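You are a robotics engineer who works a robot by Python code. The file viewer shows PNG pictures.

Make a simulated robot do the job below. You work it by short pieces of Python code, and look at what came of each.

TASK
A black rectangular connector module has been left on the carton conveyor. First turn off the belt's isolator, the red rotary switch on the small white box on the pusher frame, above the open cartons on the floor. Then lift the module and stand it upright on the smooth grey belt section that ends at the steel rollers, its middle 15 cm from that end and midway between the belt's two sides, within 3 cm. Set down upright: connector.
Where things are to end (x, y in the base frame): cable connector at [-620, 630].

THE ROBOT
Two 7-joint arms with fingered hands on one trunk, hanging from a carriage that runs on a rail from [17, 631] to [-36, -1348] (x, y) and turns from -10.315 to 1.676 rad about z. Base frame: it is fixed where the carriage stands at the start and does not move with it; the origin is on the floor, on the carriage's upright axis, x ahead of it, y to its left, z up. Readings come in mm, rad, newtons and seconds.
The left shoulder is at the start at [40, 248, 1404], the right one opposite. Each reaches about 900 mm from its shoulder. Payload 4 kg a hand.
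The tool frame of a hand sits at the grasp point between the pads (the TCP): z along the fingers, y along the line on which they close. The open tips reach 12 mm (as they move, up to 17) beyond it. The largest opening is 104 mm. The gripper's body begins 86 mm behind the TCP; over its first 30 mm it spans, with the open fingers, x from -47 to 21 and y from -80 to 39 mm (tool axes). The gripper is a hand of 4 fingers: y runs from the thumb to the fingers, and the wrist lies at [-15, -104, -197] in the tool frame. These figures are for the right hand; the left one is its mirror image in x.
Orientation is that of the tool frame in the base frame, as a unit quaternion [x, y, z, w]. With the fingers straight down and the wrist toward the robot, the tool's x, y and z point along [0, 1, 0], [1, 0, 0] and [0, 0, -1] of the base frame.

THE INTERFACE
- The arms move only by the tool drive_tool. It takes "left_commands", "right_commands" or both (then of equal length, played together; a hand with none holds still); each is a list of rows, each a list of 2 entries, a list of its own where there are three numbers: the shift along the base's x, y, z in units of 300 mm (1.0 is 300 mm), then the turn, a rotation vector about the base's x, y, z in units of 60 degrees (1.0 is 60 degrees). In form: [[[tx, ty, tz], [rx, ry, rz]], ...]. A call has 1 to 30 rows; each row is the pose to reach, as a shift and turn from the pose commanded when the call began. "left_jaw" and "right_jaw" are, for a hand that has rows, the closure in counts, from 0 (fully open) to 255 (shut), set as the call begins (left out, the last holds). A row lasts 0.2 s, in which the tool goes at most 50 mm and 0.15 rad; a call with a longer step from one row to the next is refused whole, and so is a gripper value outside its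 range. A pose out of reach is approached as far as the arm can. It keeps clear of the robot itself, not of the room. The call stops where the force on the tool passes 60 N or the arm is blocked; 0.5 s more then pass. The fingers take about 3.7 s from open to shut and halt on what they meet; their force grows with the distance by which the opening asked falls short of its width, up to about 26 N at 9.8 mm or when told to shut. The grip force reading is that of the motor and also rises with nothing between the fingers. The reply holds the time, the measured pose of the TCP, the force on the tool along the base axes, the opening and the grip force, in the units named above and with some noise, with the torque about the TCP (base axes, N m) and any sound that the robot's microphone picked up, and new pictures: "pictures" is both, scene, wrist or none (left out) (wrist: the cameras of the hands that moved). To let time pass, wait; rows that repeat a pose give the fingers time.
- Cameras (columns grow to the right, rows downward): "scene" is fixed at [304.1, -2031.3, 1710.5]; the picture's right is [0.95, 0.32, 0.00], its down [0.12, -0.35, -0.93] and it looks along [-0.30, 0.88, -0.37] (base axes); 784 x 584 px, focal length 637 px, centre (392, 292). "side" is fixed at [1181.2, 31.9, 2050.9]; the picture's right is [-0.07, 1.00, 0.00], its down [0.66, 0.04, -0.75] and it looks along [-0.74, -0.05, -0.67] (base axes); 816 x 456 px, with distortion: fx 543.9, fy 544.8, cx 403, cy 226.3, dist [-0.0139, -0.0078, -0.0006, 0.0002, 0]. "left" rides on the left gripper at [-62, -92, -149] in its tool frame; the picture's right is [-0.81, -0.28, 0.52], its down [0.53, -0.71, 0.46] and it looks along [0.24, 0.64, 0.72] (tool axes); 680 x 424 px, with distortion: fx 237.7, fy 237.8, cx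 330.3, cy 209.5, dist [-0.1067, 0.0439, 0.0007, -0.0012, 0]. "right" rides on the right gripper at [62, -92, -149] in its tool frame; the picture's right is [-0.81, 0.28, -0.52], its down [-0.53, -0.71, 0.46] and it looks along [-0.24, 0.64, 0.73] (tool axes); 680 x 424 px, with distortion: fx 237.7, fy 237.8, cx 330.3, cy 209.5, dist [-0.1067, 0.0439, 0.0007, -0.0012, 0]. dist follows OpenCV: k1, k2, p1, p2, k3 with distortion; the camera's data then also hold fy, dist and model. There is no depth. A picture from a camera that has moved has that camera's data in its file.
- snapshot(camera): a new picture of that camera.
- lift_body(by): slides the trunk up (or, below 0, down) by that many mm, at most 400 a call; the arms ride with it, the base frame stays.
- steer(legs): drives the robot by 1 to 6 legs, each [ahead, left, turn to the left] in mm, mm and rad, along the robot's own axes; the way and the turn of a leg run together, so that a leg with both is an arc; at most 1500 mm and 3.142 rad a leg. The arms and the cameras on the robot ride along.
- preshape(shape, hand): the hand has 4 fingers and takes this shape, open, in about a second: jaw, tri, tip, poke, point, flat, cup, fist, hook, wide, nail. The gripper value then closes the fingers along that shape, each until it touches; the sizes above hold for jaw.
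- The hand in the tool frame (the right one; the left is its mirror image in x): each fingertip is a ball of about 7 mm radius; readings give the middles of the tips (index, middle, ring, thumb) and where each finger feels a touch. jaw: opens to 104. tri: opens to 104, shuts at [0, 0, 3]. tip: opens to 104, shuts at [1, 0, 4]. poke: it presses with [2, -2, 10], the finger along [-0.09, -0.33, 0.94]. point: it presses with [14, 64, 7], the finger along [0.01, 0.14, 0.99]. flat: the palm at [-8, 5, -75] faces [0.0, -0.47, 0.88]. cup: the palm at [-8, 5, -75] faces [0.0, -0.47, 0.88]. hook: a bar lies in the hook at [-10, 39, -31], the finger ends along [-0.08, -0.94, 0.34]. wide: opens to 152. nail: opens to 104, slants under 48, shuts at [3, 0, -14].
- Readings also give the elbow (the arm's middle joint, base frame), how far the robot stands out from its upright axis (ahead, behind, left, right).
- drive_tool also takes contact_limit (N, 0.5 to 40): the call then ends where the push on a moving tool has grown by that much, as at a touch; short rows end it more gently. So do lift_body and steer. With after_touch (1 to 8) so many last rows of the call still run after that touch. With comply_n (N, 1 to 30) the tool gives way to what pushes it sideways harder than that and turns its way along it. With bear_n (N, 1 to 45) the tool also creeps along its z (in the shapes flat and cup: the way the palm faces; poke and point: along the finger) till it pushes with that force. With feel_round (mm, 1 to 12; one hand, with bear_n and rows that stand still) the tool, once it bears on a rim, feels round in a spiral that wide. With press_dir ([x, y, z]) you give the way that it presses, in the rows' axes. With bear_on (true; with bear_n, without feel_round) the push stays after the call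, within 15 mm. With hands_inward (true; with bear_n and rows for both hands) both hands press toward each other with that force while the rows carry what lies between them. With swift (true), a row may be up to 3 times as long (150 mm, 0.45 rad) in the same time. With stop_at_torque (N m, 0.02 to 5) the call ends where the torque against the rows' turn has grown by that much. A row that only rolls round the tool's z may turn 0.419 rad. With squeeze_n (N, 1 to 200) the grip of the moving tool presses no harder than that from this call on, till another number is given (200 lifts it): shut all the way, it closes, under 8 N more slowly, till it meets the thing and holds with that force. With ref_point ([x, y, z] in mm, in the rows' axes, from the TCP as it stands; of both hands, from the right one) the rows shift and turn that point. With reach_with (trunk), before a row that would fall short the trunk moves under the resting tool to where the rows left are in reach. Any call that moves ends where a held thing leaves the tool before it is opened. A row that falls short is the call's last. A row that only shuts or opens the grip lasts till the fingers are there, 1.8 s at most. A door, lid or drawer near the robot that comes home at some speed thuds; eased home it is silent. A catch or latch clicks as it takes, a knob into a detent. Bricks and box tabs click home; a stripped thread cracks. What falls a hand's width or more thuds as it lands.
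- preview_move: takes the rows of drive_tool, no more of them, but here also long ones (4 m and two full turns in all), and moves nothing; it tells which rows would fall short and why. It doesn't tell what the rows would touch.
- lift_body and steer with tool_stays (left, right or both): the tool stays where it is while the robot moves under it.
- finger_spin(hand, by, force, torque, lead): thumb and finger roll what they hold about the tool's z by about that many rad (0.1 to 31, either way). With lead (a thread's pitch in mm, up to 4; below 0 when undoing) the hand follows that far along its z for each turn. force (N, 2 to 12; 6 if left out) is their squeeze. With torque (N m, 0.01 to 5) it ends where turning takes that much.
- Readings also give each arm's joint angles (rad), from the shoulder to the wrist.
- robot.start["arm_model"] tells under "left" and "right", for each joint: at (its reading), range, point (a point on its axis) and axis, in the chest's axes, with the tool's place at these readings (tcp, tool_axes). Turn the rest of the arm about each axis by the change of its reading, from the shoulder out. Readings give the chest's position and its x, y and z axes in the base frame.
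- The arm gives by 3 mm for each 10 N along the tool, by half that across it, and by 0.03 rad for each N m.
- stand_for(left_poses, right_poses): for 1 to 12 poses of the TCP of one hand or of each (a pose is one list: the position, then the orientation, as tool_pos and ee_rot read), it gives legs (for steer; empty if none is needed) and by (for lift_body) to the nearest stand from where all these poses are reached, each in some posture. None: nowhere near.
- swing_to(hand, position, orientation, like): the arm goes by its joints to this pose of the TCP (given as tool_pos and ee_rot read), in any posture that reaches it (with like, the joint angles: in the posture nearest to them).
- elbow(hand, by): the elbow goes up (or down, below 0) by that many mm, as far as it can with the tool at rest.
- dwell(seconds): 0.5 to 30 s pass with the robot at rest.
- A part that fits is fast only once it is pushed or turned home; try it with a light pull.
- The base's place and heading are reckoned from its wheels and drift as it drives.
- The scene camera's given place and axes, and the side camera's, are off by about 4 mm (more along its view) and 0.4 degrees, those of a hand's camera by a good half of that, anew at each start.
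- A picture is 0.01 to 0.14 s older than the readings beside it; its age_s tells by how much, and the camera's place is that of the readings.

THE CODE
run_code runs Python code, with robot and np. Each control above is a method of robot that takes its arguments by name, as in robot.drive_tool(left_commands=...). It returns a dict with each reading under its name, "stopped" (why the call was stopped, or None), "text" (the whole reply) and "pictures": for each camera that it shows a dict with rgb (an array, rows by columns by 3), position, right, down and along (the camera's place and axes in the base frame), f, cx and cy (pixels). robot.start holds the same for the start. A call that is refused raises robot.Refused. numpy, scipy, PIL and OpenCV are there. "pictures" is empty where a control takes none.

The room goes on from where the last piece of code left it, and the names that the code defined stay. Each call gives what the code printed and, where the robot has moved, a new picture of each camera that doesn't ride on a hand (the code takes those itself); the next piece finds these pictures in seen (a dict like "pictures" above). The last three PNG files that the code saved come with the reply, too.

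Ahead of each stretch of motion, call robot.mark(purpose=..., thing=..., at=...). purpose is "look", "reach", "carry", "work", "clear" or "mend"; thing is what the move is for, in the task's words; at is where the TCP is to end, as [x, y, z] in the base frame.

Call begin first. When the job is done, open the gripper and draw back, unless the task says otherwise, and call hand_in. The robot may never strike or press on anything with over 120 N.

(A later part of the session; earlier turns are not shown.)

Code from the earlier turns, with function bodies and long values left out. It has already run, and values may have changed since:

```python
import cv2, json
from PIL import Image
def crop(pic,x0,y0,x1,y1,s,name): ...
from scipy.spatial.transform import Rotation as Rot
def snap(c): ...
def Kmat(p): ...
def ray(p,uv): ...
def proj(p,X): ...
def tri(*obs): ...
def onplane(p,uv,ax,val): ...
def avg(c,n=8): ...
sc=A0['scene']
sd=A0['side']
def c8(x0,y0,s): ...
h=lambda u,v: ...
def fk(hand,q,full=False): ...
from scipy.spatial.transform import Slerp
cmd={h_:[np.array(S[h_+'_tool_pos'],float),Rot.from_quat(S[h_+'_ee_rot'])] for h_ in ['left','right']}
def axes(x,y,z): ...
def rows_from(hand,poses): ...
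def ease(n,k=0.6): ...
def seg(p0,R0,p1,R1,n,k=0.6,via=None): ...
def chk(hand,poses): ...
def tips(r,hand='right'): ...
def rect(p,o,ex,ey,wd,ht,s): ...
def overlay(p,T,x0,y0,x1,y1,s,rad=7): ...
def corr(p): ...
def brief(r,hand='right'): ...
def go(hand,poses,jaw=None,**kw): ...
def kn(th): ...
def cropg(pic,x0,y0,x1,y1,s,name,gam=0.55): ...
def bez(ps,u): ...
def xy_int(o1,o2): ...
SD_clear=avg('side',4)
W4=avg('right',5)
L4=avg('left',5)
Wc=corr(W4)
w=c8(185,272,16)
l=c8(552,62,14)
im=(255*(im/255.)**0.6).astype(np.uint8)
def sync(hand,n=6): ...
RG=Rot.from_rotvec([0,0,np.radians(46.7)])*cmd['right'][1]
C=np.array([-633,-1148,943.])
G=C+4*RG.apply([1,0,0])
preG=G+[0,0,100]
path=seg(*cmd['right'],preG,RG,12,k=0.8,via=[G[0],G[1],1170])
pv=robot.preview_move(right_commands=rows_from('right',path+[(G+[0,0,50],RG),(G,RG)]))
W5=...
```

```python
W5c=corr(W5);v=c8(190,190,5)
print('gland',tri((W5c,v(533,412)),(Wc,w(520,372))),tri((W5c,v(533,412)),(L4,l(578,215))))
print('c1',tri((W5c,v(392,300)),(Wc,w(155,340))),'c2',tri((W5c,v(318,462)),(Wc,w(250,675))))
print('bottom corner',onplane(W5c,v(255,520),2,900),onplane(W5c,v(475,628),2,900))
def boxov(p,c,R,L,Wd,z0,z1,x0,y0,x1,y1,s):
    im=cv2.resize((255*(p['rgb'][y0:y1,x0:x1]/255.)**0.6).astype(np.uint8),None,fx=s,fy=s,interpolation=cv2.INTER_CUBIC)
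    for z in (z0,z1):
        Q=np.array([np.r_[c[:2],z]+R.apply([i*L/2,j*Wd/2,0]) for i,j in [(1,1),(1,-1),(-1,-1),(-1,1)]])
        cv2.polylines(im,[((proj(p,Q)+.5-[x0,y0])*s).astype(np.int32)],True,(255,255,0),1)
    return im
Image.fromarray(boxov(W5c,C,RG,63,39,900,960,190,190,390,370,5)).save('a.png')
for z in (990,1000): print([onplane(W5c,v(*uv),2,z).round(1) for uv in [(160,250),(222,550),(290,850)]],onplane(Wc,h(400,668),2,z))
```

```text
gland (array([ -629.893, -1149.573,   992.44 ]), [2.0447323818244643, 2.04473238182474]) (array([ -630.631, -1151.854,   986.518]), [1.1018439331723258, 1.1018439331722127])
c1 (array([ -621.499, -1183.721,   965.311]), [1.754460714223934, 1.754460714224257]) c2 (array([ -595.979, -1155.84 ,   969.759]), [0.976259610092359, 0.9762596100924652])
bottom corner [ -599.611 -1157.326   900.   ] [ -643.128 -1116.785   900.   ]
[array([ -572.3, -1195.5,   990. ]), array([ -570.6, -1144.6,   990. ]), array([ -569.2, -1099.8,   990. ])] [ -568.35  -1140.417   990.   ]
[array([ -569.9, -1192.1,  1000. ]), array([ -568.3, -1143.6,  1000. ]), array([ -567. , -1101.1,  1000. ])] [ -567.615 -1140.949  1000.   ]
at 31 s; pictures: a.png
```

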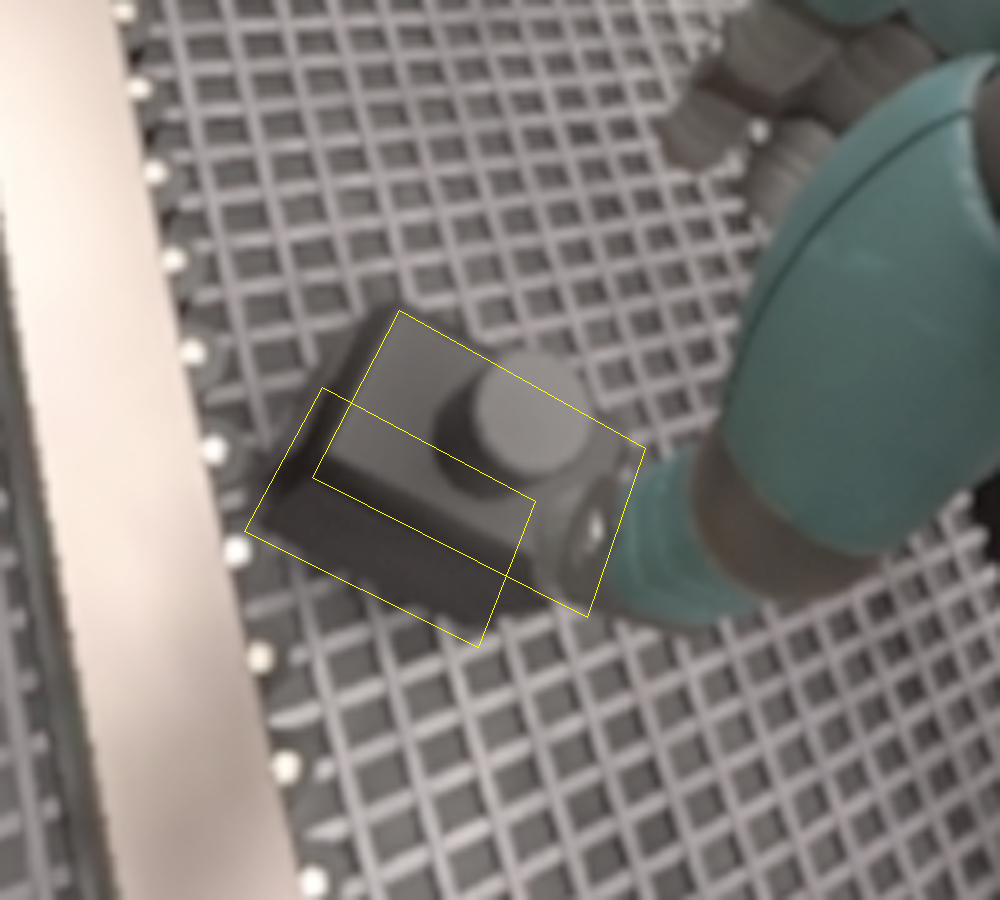

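```python
C=np.array([-633,-1150.8,945.]);G=C+4*RG.apply([1,0,0])
robot.mark(purpose='reach',thing='black rectangular connector module',at=G.tolist())
r=go('right',seg(*cmd['right'],G,RG,9,k=0.85,via=G+[0,0,50]))
if r['stopped'] is None and np.linalg.norm(r['right_contact_force'])<4 and 'right_touch' not in r:
    r=go('right',[(G,RG)],jaw=255,squeeze_n=20)
W6=avg('right',3);L6=avg('left',3)
cropg(W6,210,170,410,350,5,'a.png',0.6);cropg(L6,520,0,680,140,7,'b.png',0.6)
```

```text
clock: 33.0
right_tool_pos: [-628.7, -1152.7, 945.7]
right_ee_rot: [0.93, -0.369, 0.001, -0.001]
right_contact_force: [0.4, 0.2, 0.0]
right_ft_torque: [0.0, 0.0, -0.02]
right_gripper_width: 59.3
right_finger_force: 0.0
right_shape: jaw
right_fingertips: [[6.2, 36.8, 3.7], [-11.0, 36.8, 4.3], [-26.8, 36.9, 0.5], [0.2, -38.1, 2.5]]
right_joint angles: [0.623, 0.264, -0.899, 0.764, 1.185, -0.586, -0.761]
right_elbow: [-272.7, -969.1, 1314.8]
right joints allow a turn about the tool's z of: [0.0, -0.349]
trunk travel left (down, up): [-685.0, 78.0]
robot x, y, heading: [-32.0, -1277.4, 3.139]
stands out: [666.0, 124.0, 546.0, 389.0]
chest position: [-34.3, -1281.6, 1564.7]
chest axes: [[-1.0, 0.0002, -0.0001], [-0.0002, -1.0, -0.0001], [-0.0001, -0.0001, 1.0]]
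stopped: None
clock: 34.6
right_tool_pos: [-628.7, -1152.9, 945.5]
right_ee_rot: [0.93, -0.369, 0.001, -0.001]
right_contact_force: [-0.6, -0.6, -0.2]
right_mean force: [-0.11, -0.04, 0.02]
right_ft_torque: [-0.03, 0.02, -0.01]
right_gripper_width: 36.3
right_finger_force: 19.6
right_shape: jaw
right_fingertips: [[5.7, 25.0, 4.4], [-10.5, 24.2, 3.4], [-28.1, 25.1, -0.3], [1.0, -27.9, 2.4]]
right_touch: [[5.8, 21.8, 3.6], [-11.2, 19.3, 4.2], [-27.7, 20.6, 0.2], [1.4, -22.7, 2.5]]
right_joint angles: [0.623, 0.264, -0.899, 0.764, 1.185, -0.585, -0.761]
right_elbow: [-272.7, -969.1, 1314.8]
right joints allow a turn about the tool's z of: [0.0, -0.349]
trunk travel left (down, up): [-685.0, 78.0]
robot x, y, heading: [-32.0, -1277.4, 3.139]
stands out: [662.0, 124.0, 546.0, 389.0]
chest position: [-34.3, -1281.7, 1564.7]
chest axes: [[-1.0, 0.0002, 0.0], [-0.0002, -1.0, 0.0], [0.0, 0.0, 1.0]]
stopped: None
at 35 s; pictures: scene, side, a.png, b.png
```

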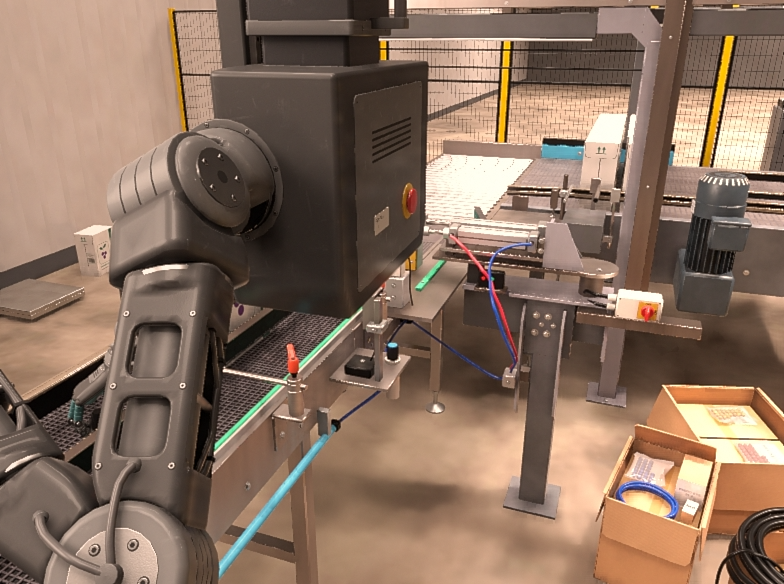

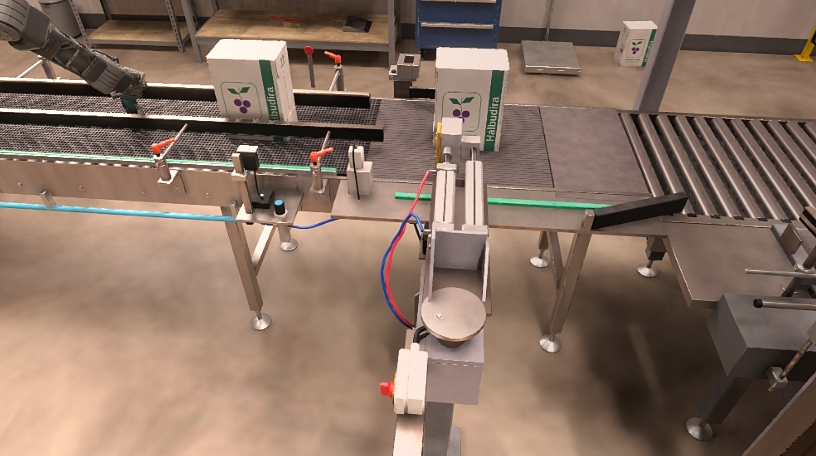

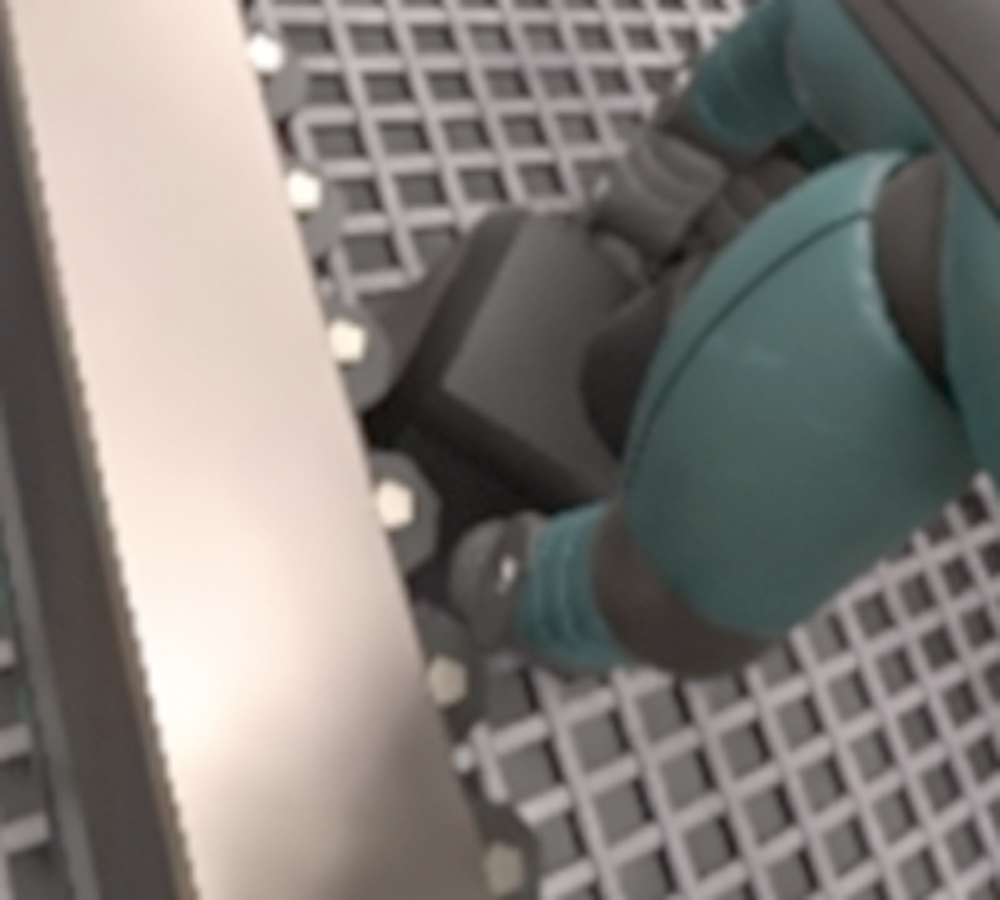

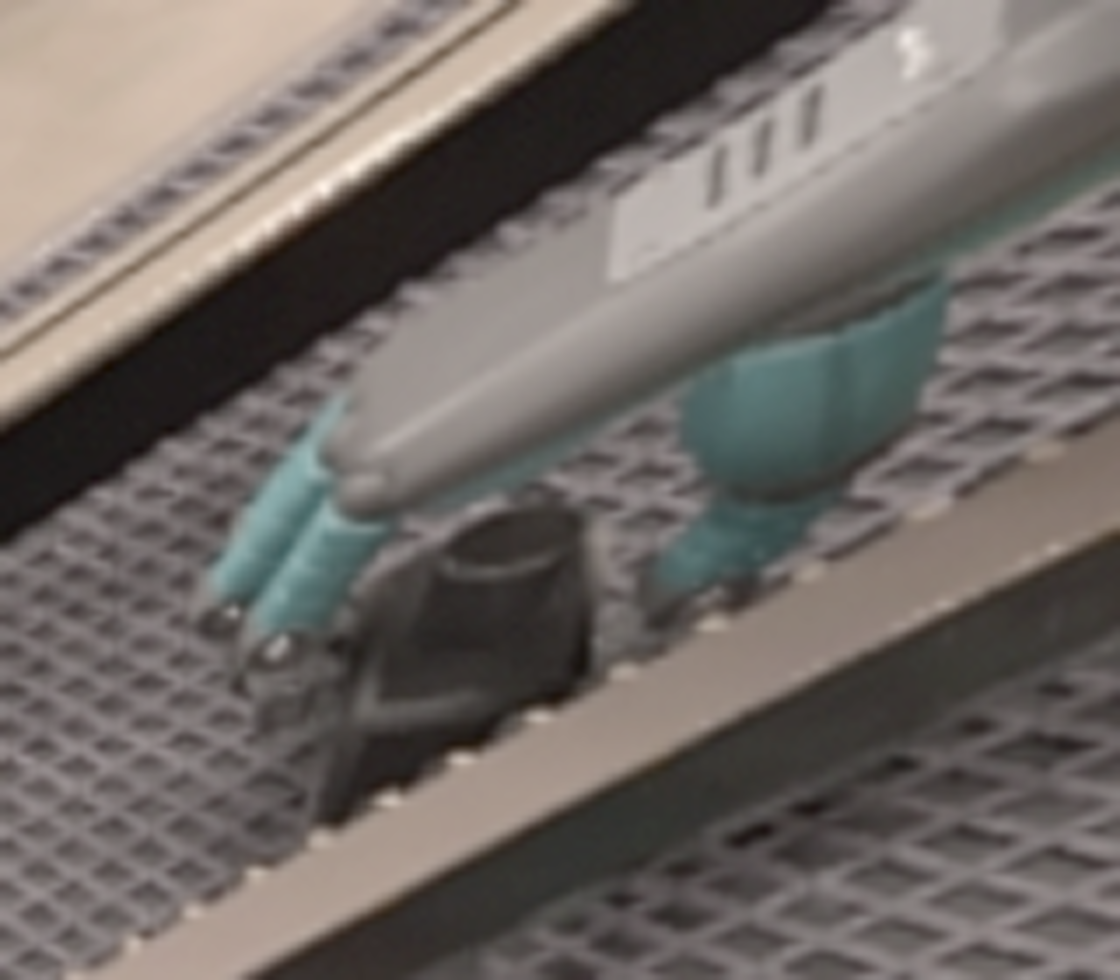

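```python
RP=axes([0,-1,0],[-1,0,0],[0,0,-1])
top=np.array([-645,-1110,1345.])
n=16;s=ease(n,0.85);sr=np.r_[np.zeros(5),ease(11,0.7)];sl=Slerp([0,1],Rot.concatenate([RG,RP]))
path=[(bez([G,G+[-2,0,140],G+[-4,0,270],top],u),sl(min(v_,1))) for u,v_ in zip(s,sr)]
print(chk('right',path))
pv=robot.preview_move(right_commands=rows_from('right',path));print(pv['text'])
if 'every row is in reach' in pv['text']:
    robot.mark(purpose='carry',thing='black rectangular connector module',at=[-620,627,945])
    r=go('right',path)
W7=avg('right',3);L7=avg('left',3)
cropg(W7,210,170,410,350,5,'a.png',0.6);cropg(avg('scene',3),30,160,150,290,7,'b.png',0.7)
```

```text
(np.float64(35.459208316548086), 0.09981683545534208)
every row is in reach
right fingertips at the last pose, as now bent (base frame): [[-669.0, -1115.0, 1341.0], [-669.0, -1098.0, 1341.0], [-669.0, -1081.0, 1345.0], [-616.0, -1110.0, 1342.0]]
clock: 38.1
right_tool_pos: [-643.1, -1108.4, 1345.1]
right_ee_rot: [-0.707, 0.708, -0.002, -0.002]
right_contact_force: [-0.1, 0.5, -0.9]
right_ft_torque: [0.02, 0.02, -0.01]
right_gripper_width: 35.5
right_finger_force: 20.2
right_shape: jaw
right_fingertips: [[5.7, 25.0, 4.4], [-10.5, 24.2, 3.4], [-26.7, 25.4, 0.5], [0.1, -28.5, 3.6]]
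right_touch: [[6.1, 21.3, 3.7], [-10.9, 20.1, 3.7], [-27.0, 19.6, 0.9], [-0.3, -23.7, 2.9]]
right_joint angles: [0.871, 0.578, -0.726, 1.794, 0.581, -1.569, 0.73]
right_elbow: [-304.1, -871.2, 1398.3]
right joints allow a turn about the tool's z of: [2.618, -2.618]
trunk travel left (down, up): [-685.0, 78.0]
robot x, y, heading: [-32.0, -1277.4, 3.139]
stands out: [672.0, 124.0, 547.0, 490.0]
chest position: [-34.3, -1281.3, 1561.8]
chest axes: [[-1.0, 0.0002, -0.0001], [-0.0002, -1.0, 0.0], [-0.0001, 0.0, 1.0]]
stopped: None
at 38 s; pictures: scene, side, a.png, b.png
```

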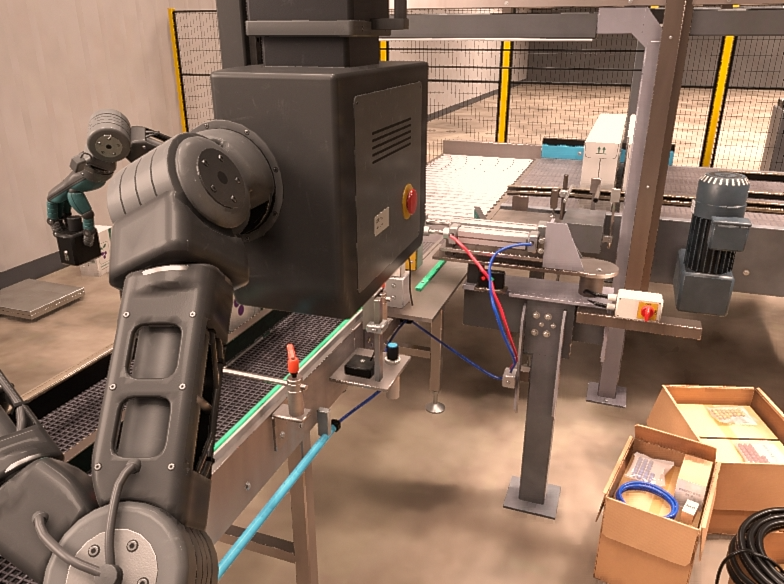

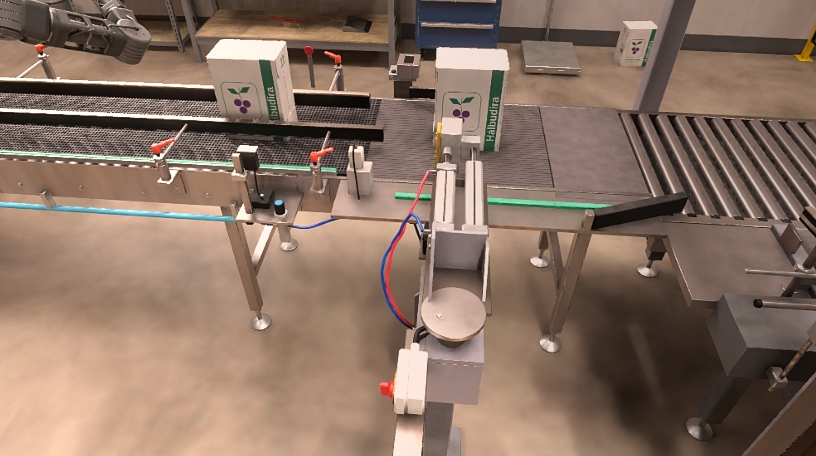

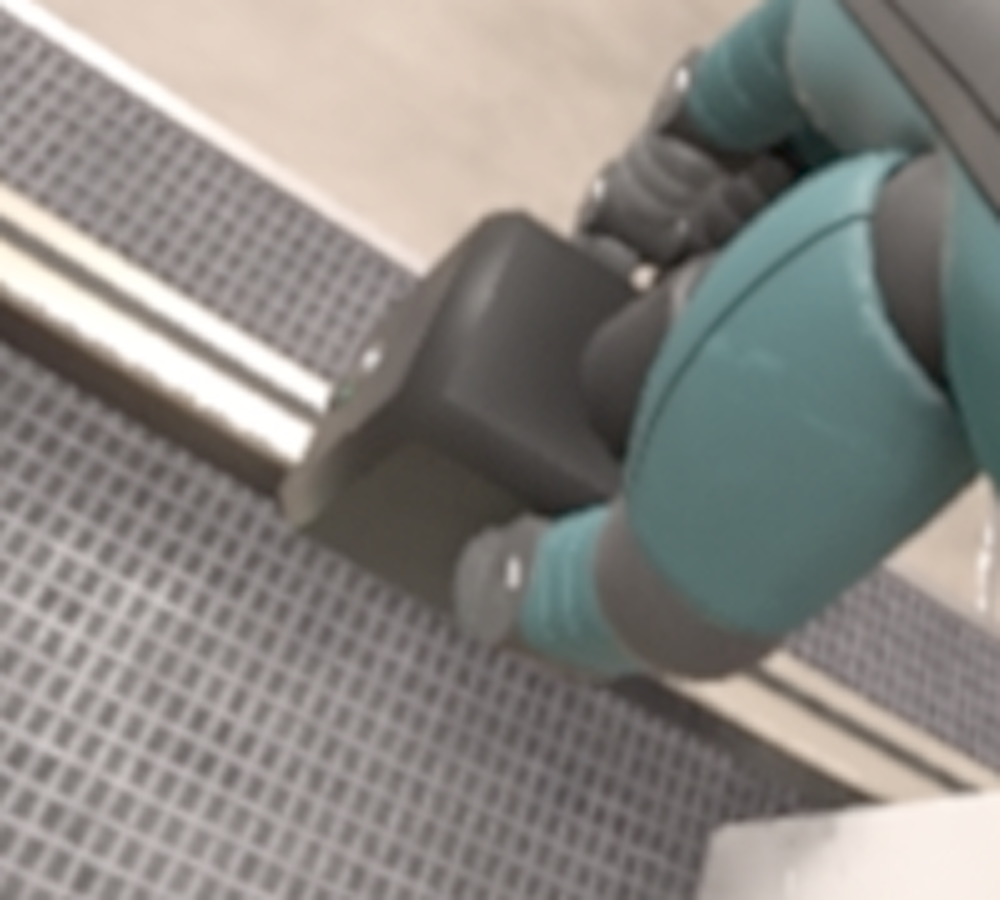

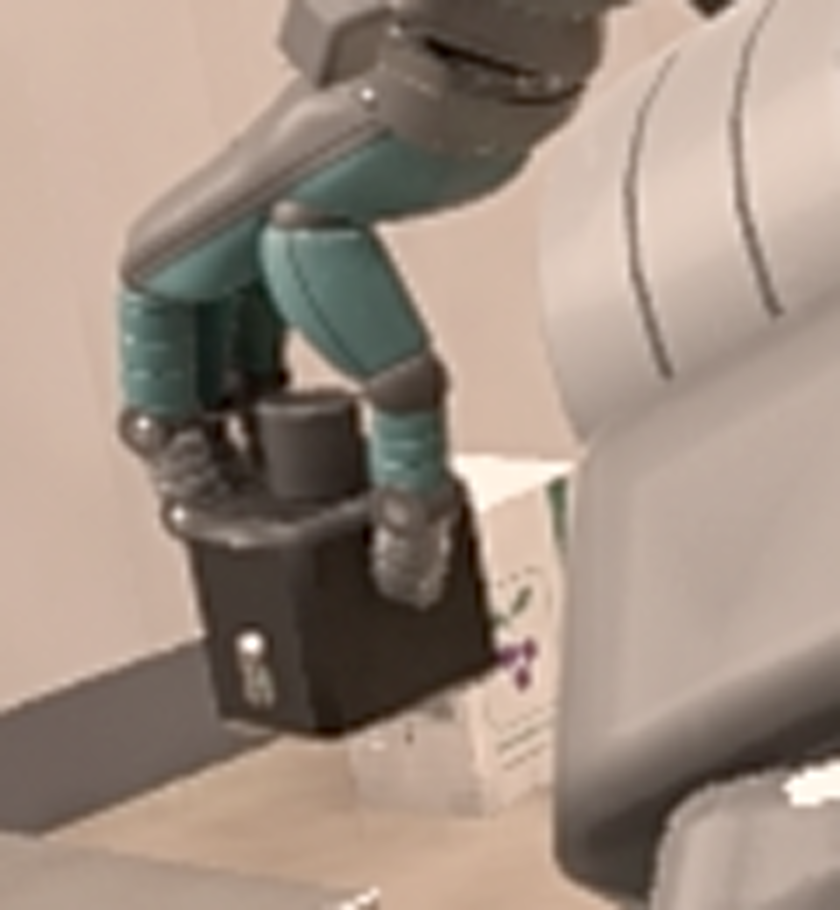

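```python
robot.mark(purpose='carry',thing='black rectangular connector module',at=[-620,627,945])
r=robot.steer(legs=[[-23.2,-866,0],[-23.2,-866,0]]);brief(r)
W8=avg('right',4);L8=avg('left',4)
crop(W8,0,0,680,424,2,'a.png');crop(L8,0,0,680,424,2,'b.png')
ims=[rect(p,[-620,630,900],[0,1,0],[1,0,0],500,800,1) for p in (SD_clear,corr(W8),L8)]
for im in ims: cv2.drawMarker(im,(250,400),(0,255,255),cv2.MARKER_CROSS,30,1)
Image.fromarray(np.hstack(ims)).save('c.png')
```

```text
clock: 46.9
right_tool_pos: [-598.4, 603.0, 1345.5]
right_ee_rot: [0.708, -0.707, 0.002, 0.002]
right_contact_force: [-0.4, -1.0, -1.5]
right_ft_torque: [-0.03, 0.03, -0.03]
right_gripper_width: 35.2
right_finger_force: 20.4
right_shape: jaw
right_fingertips: [[6.9, 25.0, 3.9], [-10.5, 24.2, 3.4], [-28.6, 25.1, 0.2], [0.1, -28.5, 3.6]]
right_touch: [[7.4, 20.8, 3.1], [-11.0, 21.3, 4.3], [-28.2, 20.2, 0.4], [0.2, -23.8, 2.7]]
right_joint angles: [0.871, 0.579, -0.726, 1.794, 0.581, -1.567, 0.728]
right_elbow: [-261.8, 839.3, 1397.5]
trunk travel left (down, up): [-685.0, 78.0]
robot x, y, heading: [14.4, 431.7, -3.138]
stands out: [672.0, 124.0, 547.0, 490.0]
chest position: [11.3, 433.7, 1562.3]
chest axes: [[-1.0, -0.0029, -0.0003], [0.0029, -1.0, 0.0], [-0.0003, 0.0, 1.0]]
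stopped: None
at 47 s; pictures: scene, side, a.png, b.png, c.png
```

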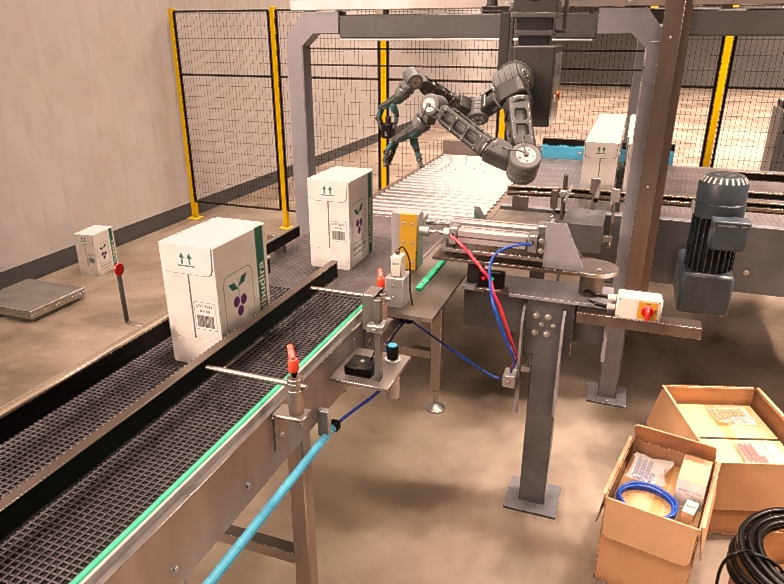

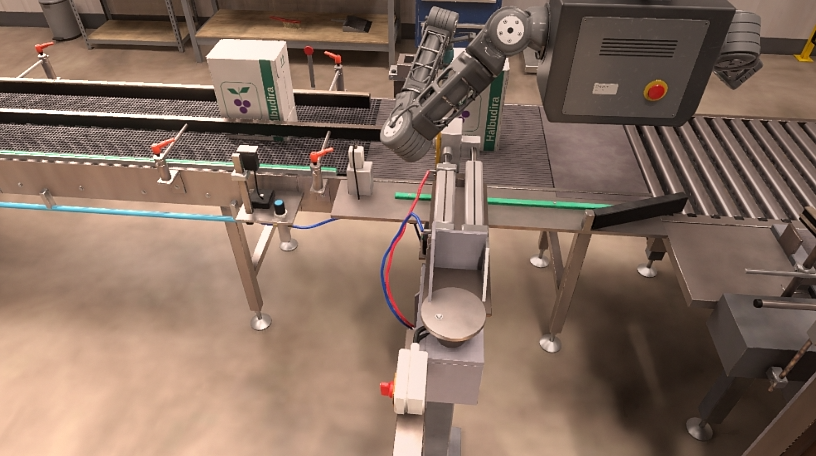

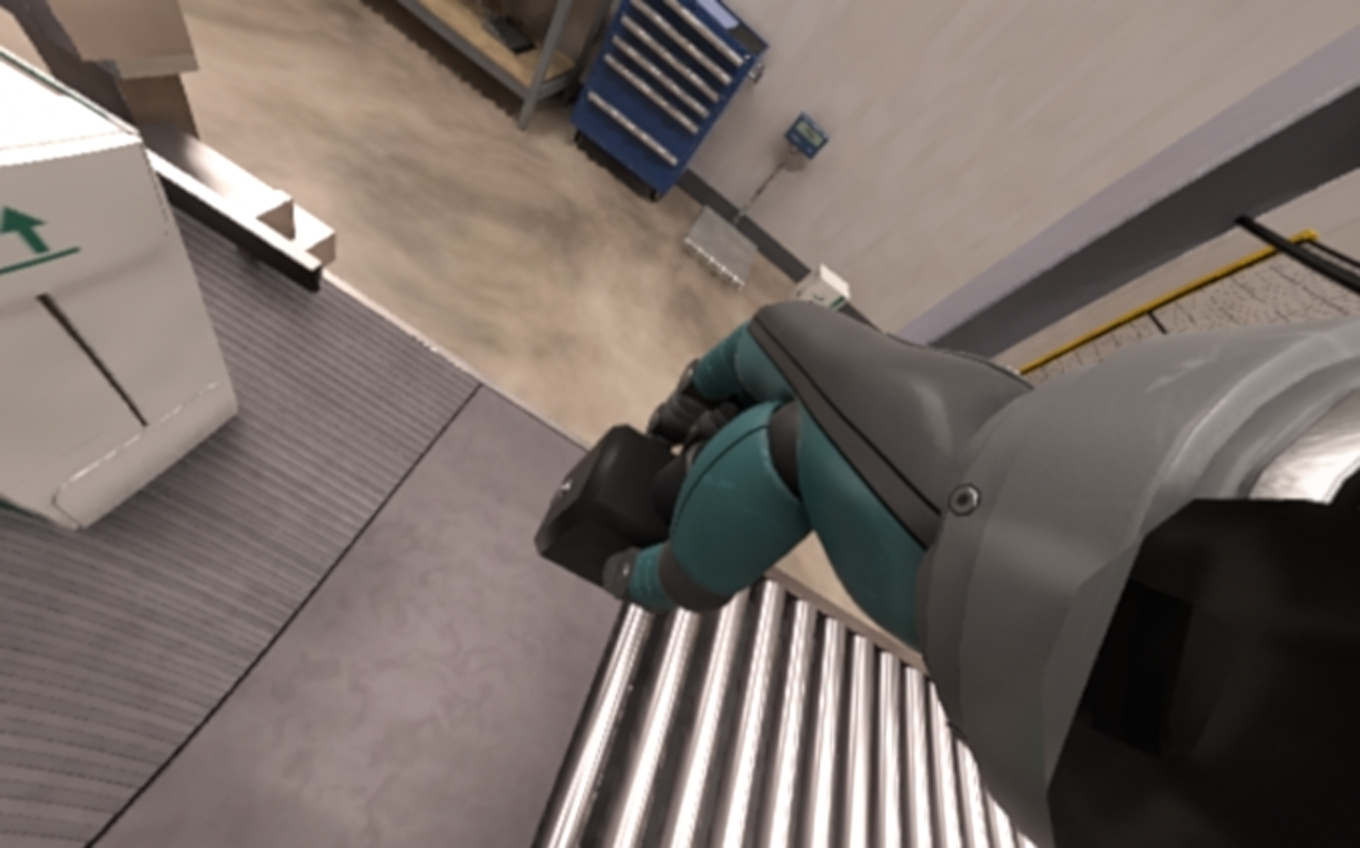

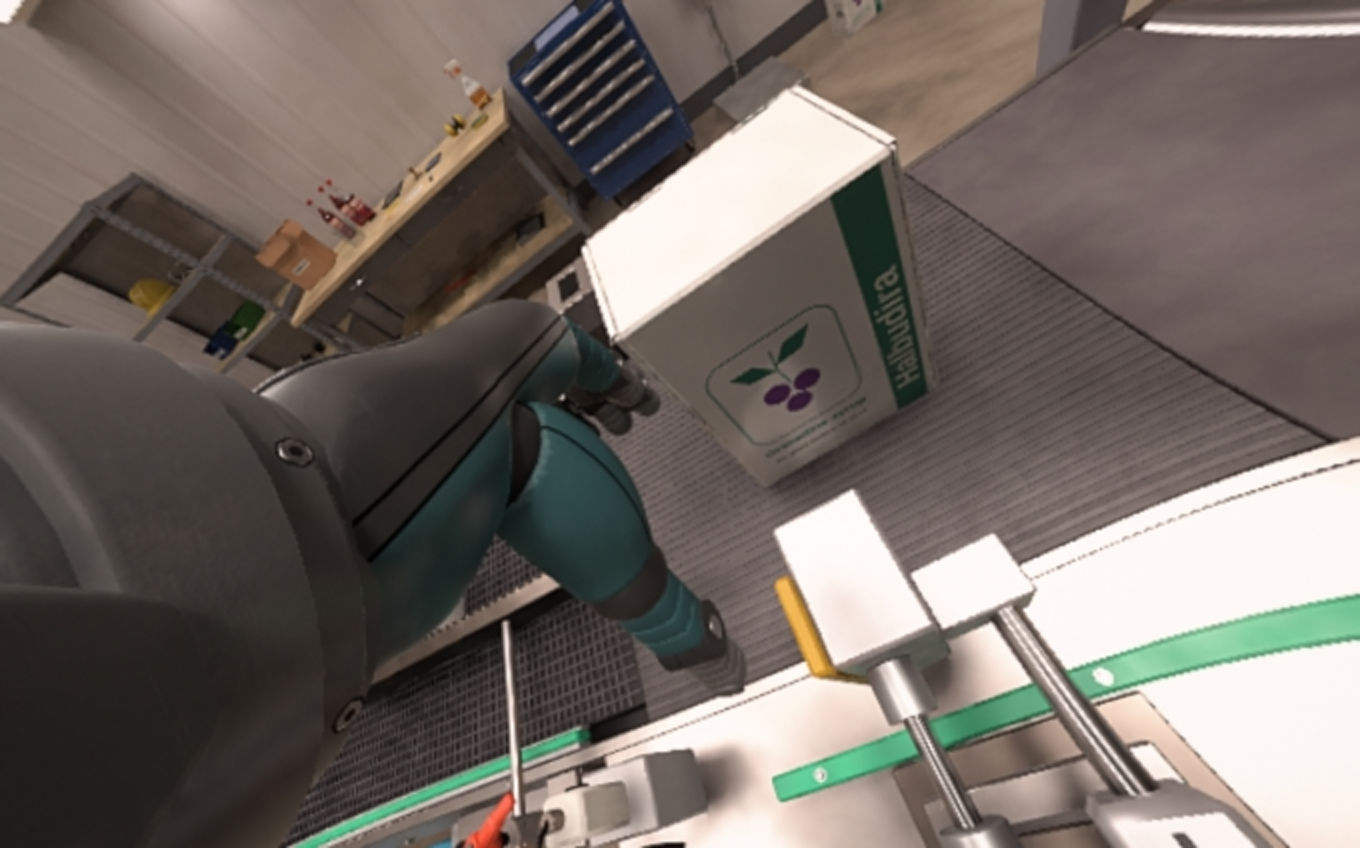

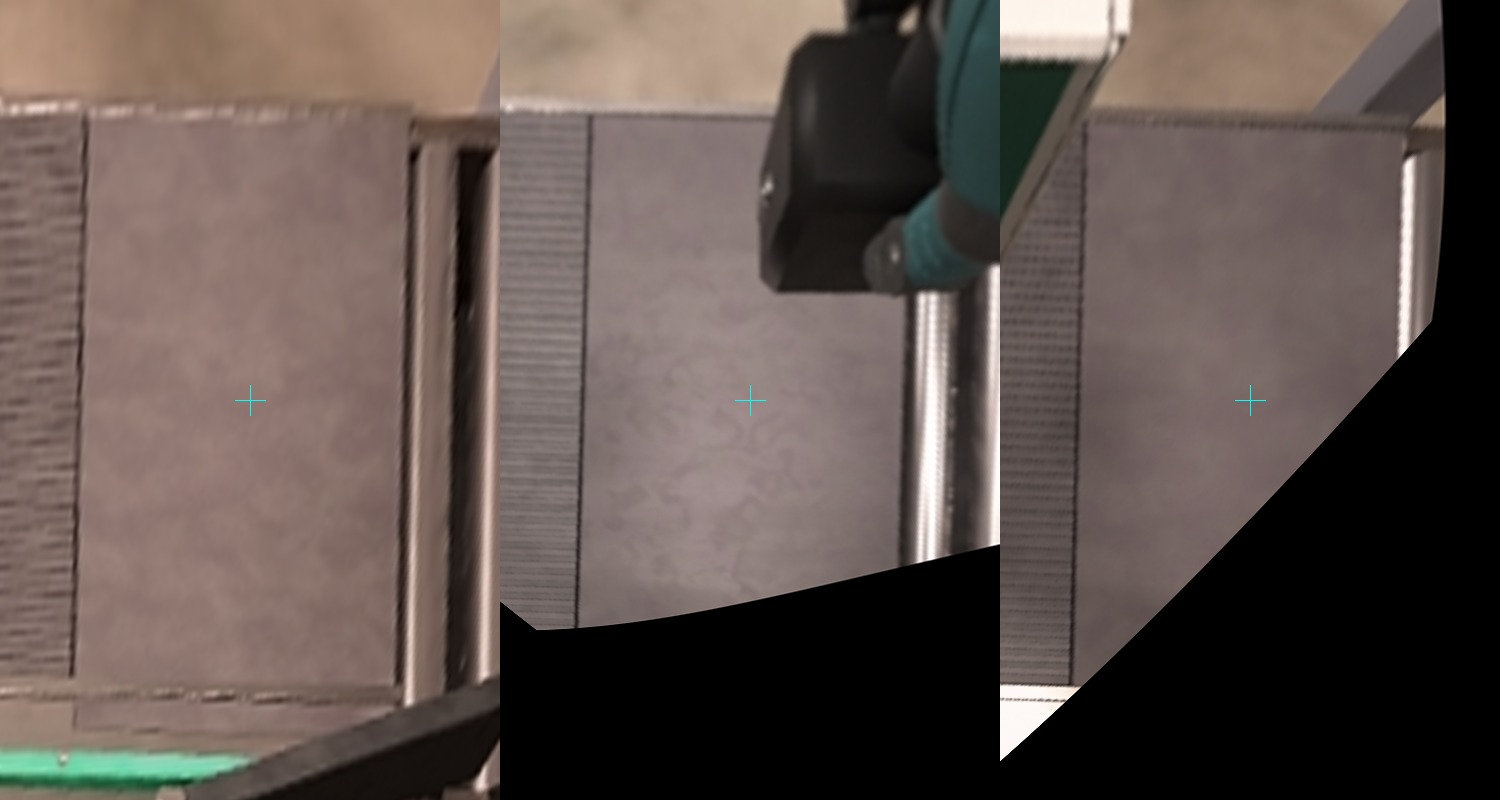

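```python
RP2=Rot.from_rotvec([0,0,0.003])*RP
cmd['right']=[np.array([-598.4,603.0,1345.5]),RP2]
Pl=np.array([-621.4,626.5,945.5])
path=seg(*cmd['right'],Pl+[0,0,12],RP2,15,k=0.85,via=[Pl[0],Pl[1],1140])
low=[(Pl+[0,0,z],RP2) for z in np.arange(10,-9,-2.)]
print(chk('right',path))
pv=robot.preview_move(right_commands=rows_from('right',path+low));print(pv['text'])
if 'every row is in reach' in pv['text']:
    robot.mark(purpose='carry',thing='black rectangular connector module',at=Pl.tolist())
    r=go('right',path)
    if r['stopped'] is None:
        r=go('right',low,contact_limit=3)
W9=avg('right',3);L9=avg('left',3)
cropg(W9,210,170,410,350,5,'a.png',0.6);cropg(L9,560,0,680,120,8,'b.png',0.6);cropg(avg('side',3),560,110,630,165,14,'c.png',0.7)
```

```text
(np.float64(36.943098288083), 0.0)
every row is in reach
right fingertips at the last pose, as now bent (base frame): [[-647.0, 620.0, 933.0], [-647.0, 638.0, 933.0], [-648.0, 655.0, 937.0], [-594.0, 627.0, 934.0]]
clock: 50.5
right_tool_pos: [-622.3, 627.3, 958.6]
right_ee_rot: [0.708, -0.707, 0.001, 0.001]
right_contact_force: [-0.1, -0.1, -1.1]
right_ft_torque: [0.04, 0.01, 0.02]
right_gripper_width: 34.9
right_finger_force: 20.1
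right_shape: jaw
right_fingertips: [[6.3, 25.2, 4.0], [-12.0, 24.4, 4.4], [-26.7, 24.5, 0.6], [0.1, -28.5, 3.6]]
right_touch: [[5.2, 21.1, 4.7], [-10.9, 20.3, 3.5], [-25.9, 20.0, -0.2], [-0.4, -23.0, 3.3]]
right_joint angles: [0.593, 0.312, -0.902, 0.89, 0.264, -0.623, 0.719]
right_elbow: [-223.1, 757.8, 1311.8]
right joints allow a turn about the tool's z of: [0.873, -0.349]
trunk travel left (down, up): [-685.0, 78.0]
robot x, y, heading: [14.3, 432.0, -3.138]
stands out: [695.0, 124.0, 547.0, 406.0]
chest position: [11.1, 434.1, 1562.1]
chest axes: [[-1.0, -0.0029, -0.0001], [0.0029, -1.0, 0.0001], [-0.0001, 0.0001, 1.0]]
stopped: None
clock: 52.6
right_tool_pos: [-622.9, 628.2, 945.0]
right_ee_rot: [0.708, -0.707, 0.002, 0.002]
right_contact_force: [-0.2, -0.2, 0.0]
right_ft_torque: [-0.03, -0.01, 0.0]
right_gripper_width: 35.0
right_finger_force: 20.3
right_shape: jaw
right_fingertips: [[6.3, 25.2, 4.0], [-12.0, 24.4, 4.4], [-26.7, 24.5, 0.6], [0.1, -28.5, 3.6]]
right_touch: [[5.9, 21.5, 4.1], [-10.9, 19.5, 4.2], [-27.1, 20.4, 0.1], [-0.3, -22.4, 3.4]]
right_joint angles: [0.604, 0.279, -0.902, 0.812, 0.262, -0.576, 0.709]
right_elbow: [-227.3, 745.5, 1308.2]
right joints allow a turn about the tool's z of: [0.873, -0.349]
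trunk travel left (down, up): [-685.0, 78.0]
robot x, y, heading: [14.3, 432.0, -3.138]
stands out: [696.0, 124.0, 547.0, 395.0]
chest position: [11.0, 434.1, 1562.1]
chest axes: [[-1.0, -0.0029, 0.0], [0.0029, -1.0, 0.0], [0.0, 0.0, 1.0]]
stopped in row 8 (right hand): the force on the tool changed by as much as was asked; the commanded pose now lies on the row's line, as far along as the tool got
stopped: stopped in row 8 (right hand): the force on the tool changed by as much as was asked; the commanded pose now lies on the row's line, as far along as the tool got
at 53 s; pictures: scene, side, a.png, b.png, c.png
```

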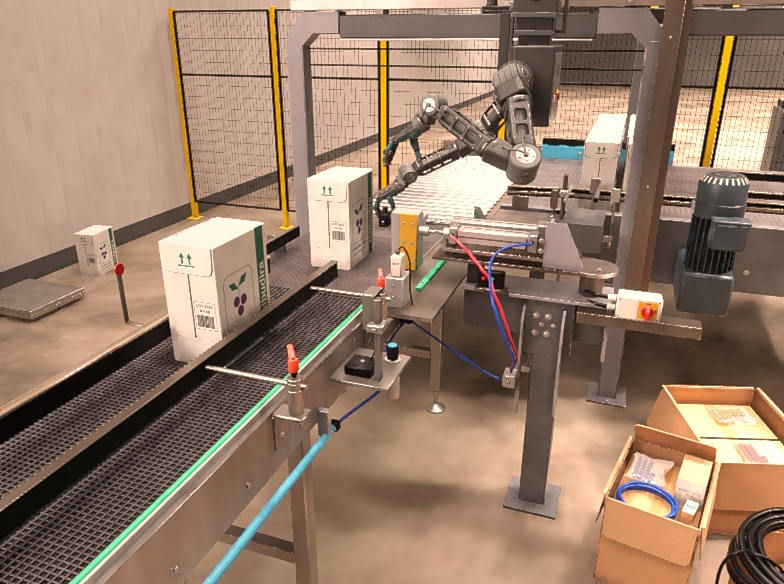

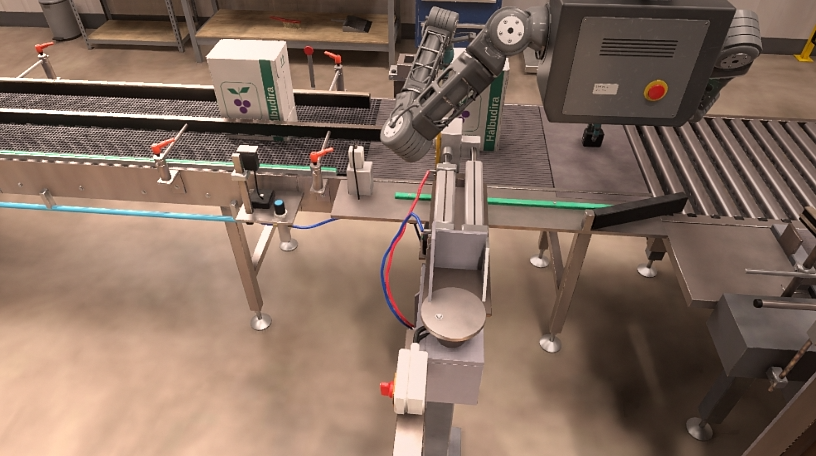

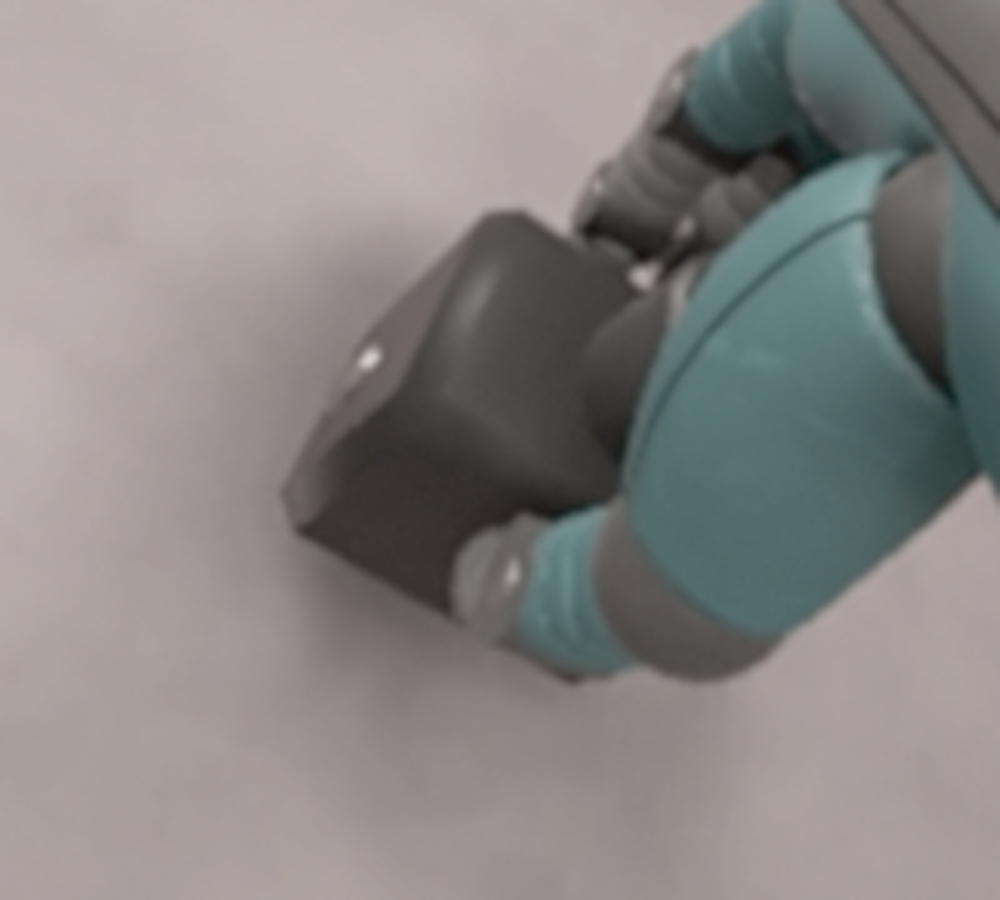

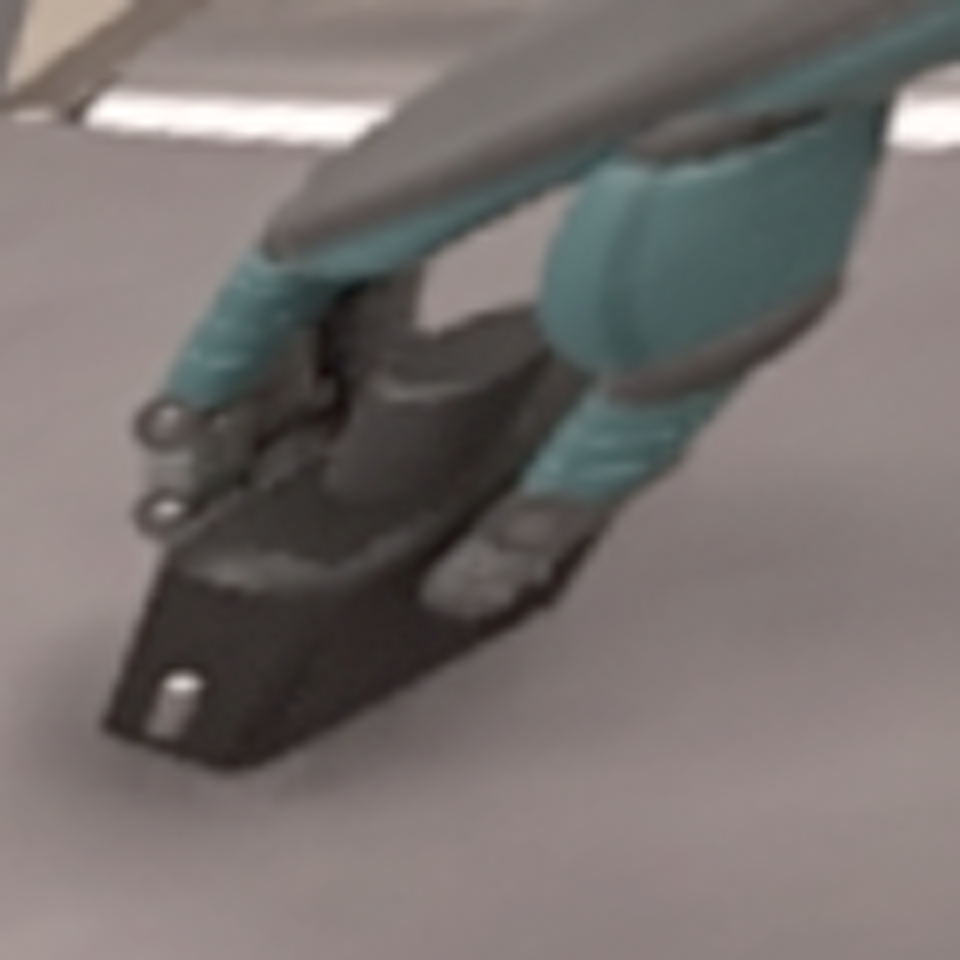

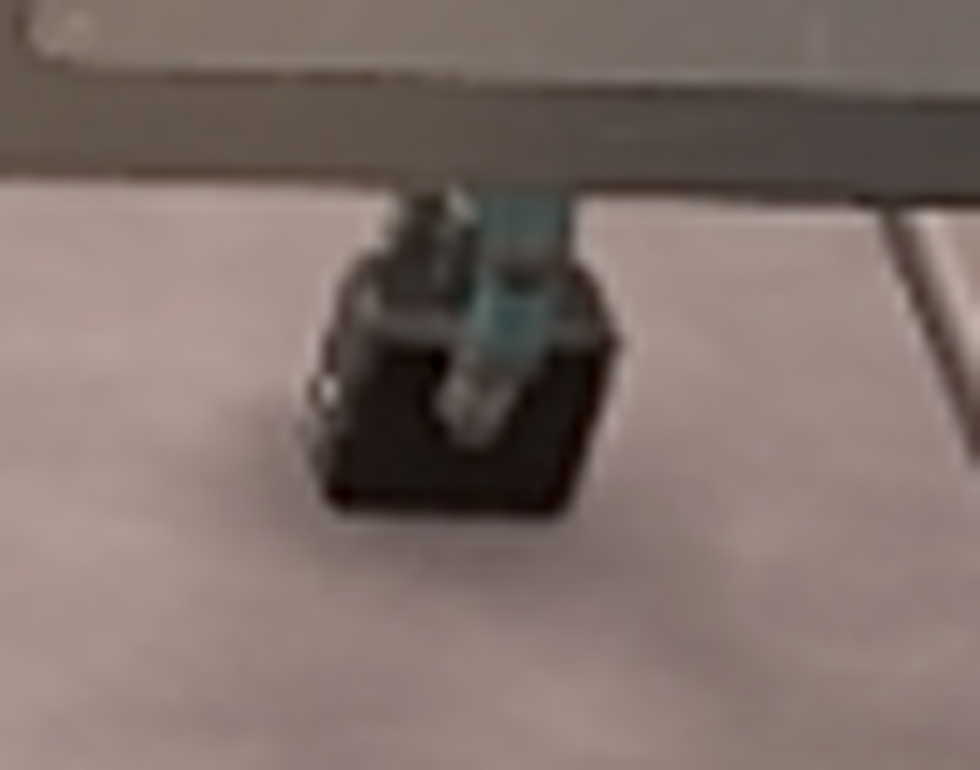

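```python
p0,R0=cmd['right']
end=np.array([-530,p0[1]+20,1200.])
robot.mark(purpose='clear',thing='black rectangular connector module',at=end.tolist())
r=go('right',[(p0,R0)],jaw=105)
if r['right_gripper_width']>52 and 'right_touch' not in r:
    path=[(bez([p0,p0+[0,0,110],p0+[0,0,180],end],u),R0) for u in ease(11,0.8)]
    print(chk('right',path))
    r=go('right',path,jaw=0)
F={c:avg(c,3) for c in ['scene','side','left','right']}
cropg(F['left'],560,0,680,120,8,'a.png',0.6)
ims=[rect(p,[-620,630,z],[0,1,0],[1,0,0],400,640,1.5) for p,z in ((F['side'],900),(corr(F['right']),900))]
for im in ims: cv2.drawMarker(im,(300,480),(0,255,255),cv2.MARKER_CROSS,30,1)
Image.fromarray(np.hstack(ims)).save('b.png')
crop(F['scene'],630,295,670,325,20,'c.png')
print(onplane(F['side'],c8(560,110,14)(335,515),2,900),onplane(F['side'],c8(560,110,14)(565,520),2,900))
```

```text
clock: 53.8
right_tool_pos: [-622.8, 628.3, 944.8]
right_ee_rot: [0.708, -0.707, 0.001, 0.001]
right_contact_force: [0.2, -0.9, -0.5]
right_mean force: [-0.15, 0.21, 0.04]
right_ft_torque: [0.02, 0.03, 0.03]
right_gripper_width: 62.3
right_finger_force: 0.1
right_shape: jaw
right_fingertips: [[5.9, 37.6, 4.4], [-11.5, 38.7, 3.6], [-28.1, 38.2, 0.0], [0.1, -38.6, 3.1]]
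right_joint angles: [0.604, 0.279, -0.902, 0.81, 0.26, -0.576, 0.709]
right_elbow: [-227.3, 745.5, 1308.2]
right joints allow a turn about the tool's z of: [0.873, -0.349]
trunk travel left (down, up): [-685.0, 78.0]
robot x, y, heading: [14.3, 432.0, -3.138]
stands out: [703.0, 124.0, 547.0, 395.0]
chest position: [11.0, 434.1, 1562.1]
chest axes: [[-1.0, -0.0029, 0.0], [0.0029, -1.0, 0.0], [0.0, 0.0, 1.0]]
stopped: None
(np.float64(32.36026216525254), 0.0)
clock: 56.4
right_tool_pos: [-528.1, 646.9, 1201.0]
right_ee_rot: [-0.707, 0.707, -0.001, -0.002]
right_contact_force: [-0.2, -0.2, 0.0]
right_ft_torque: [0.02, -0.03, -0.02]
right_gripper_width: 98.2
right_finger_force: 0.0
right_shape: jaw
right_fingertips: [[6.2, 54.0, 4.3], [-10.9, 59.0, 3.6], [-27.9, 59.8, 0.3], [0.5, -58.4, 2.3]]
right_joint angles: [0.485, 0.789, -0.737, 1.962, 0.445, -1.285, 0.831]
right_elbow: [-162.9, 894.9, 1359.7]
right joints allow a turn about the tool's z of: [1.047, -3.665]
trunk travel left (down, up): [-685.0, 78.0]
robot x, y, heading: [14.3, 432.0, -3.138]
stands out: [615.0, 124.0, 547.0, 547.0]
chest position: [11.9, 434.3, 1562.8]
chest axes: [[-1.0, -0.0029, 0.0], [0.0029, -1.0, 0.0], [0.0, 0.0, 1.0]]
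stopped: None
[-609.199  601.564  900.   ] [-611.056  663.847  900.   ]
at 56 s; pictures: scene, side, a.png, b.png, c.png
```

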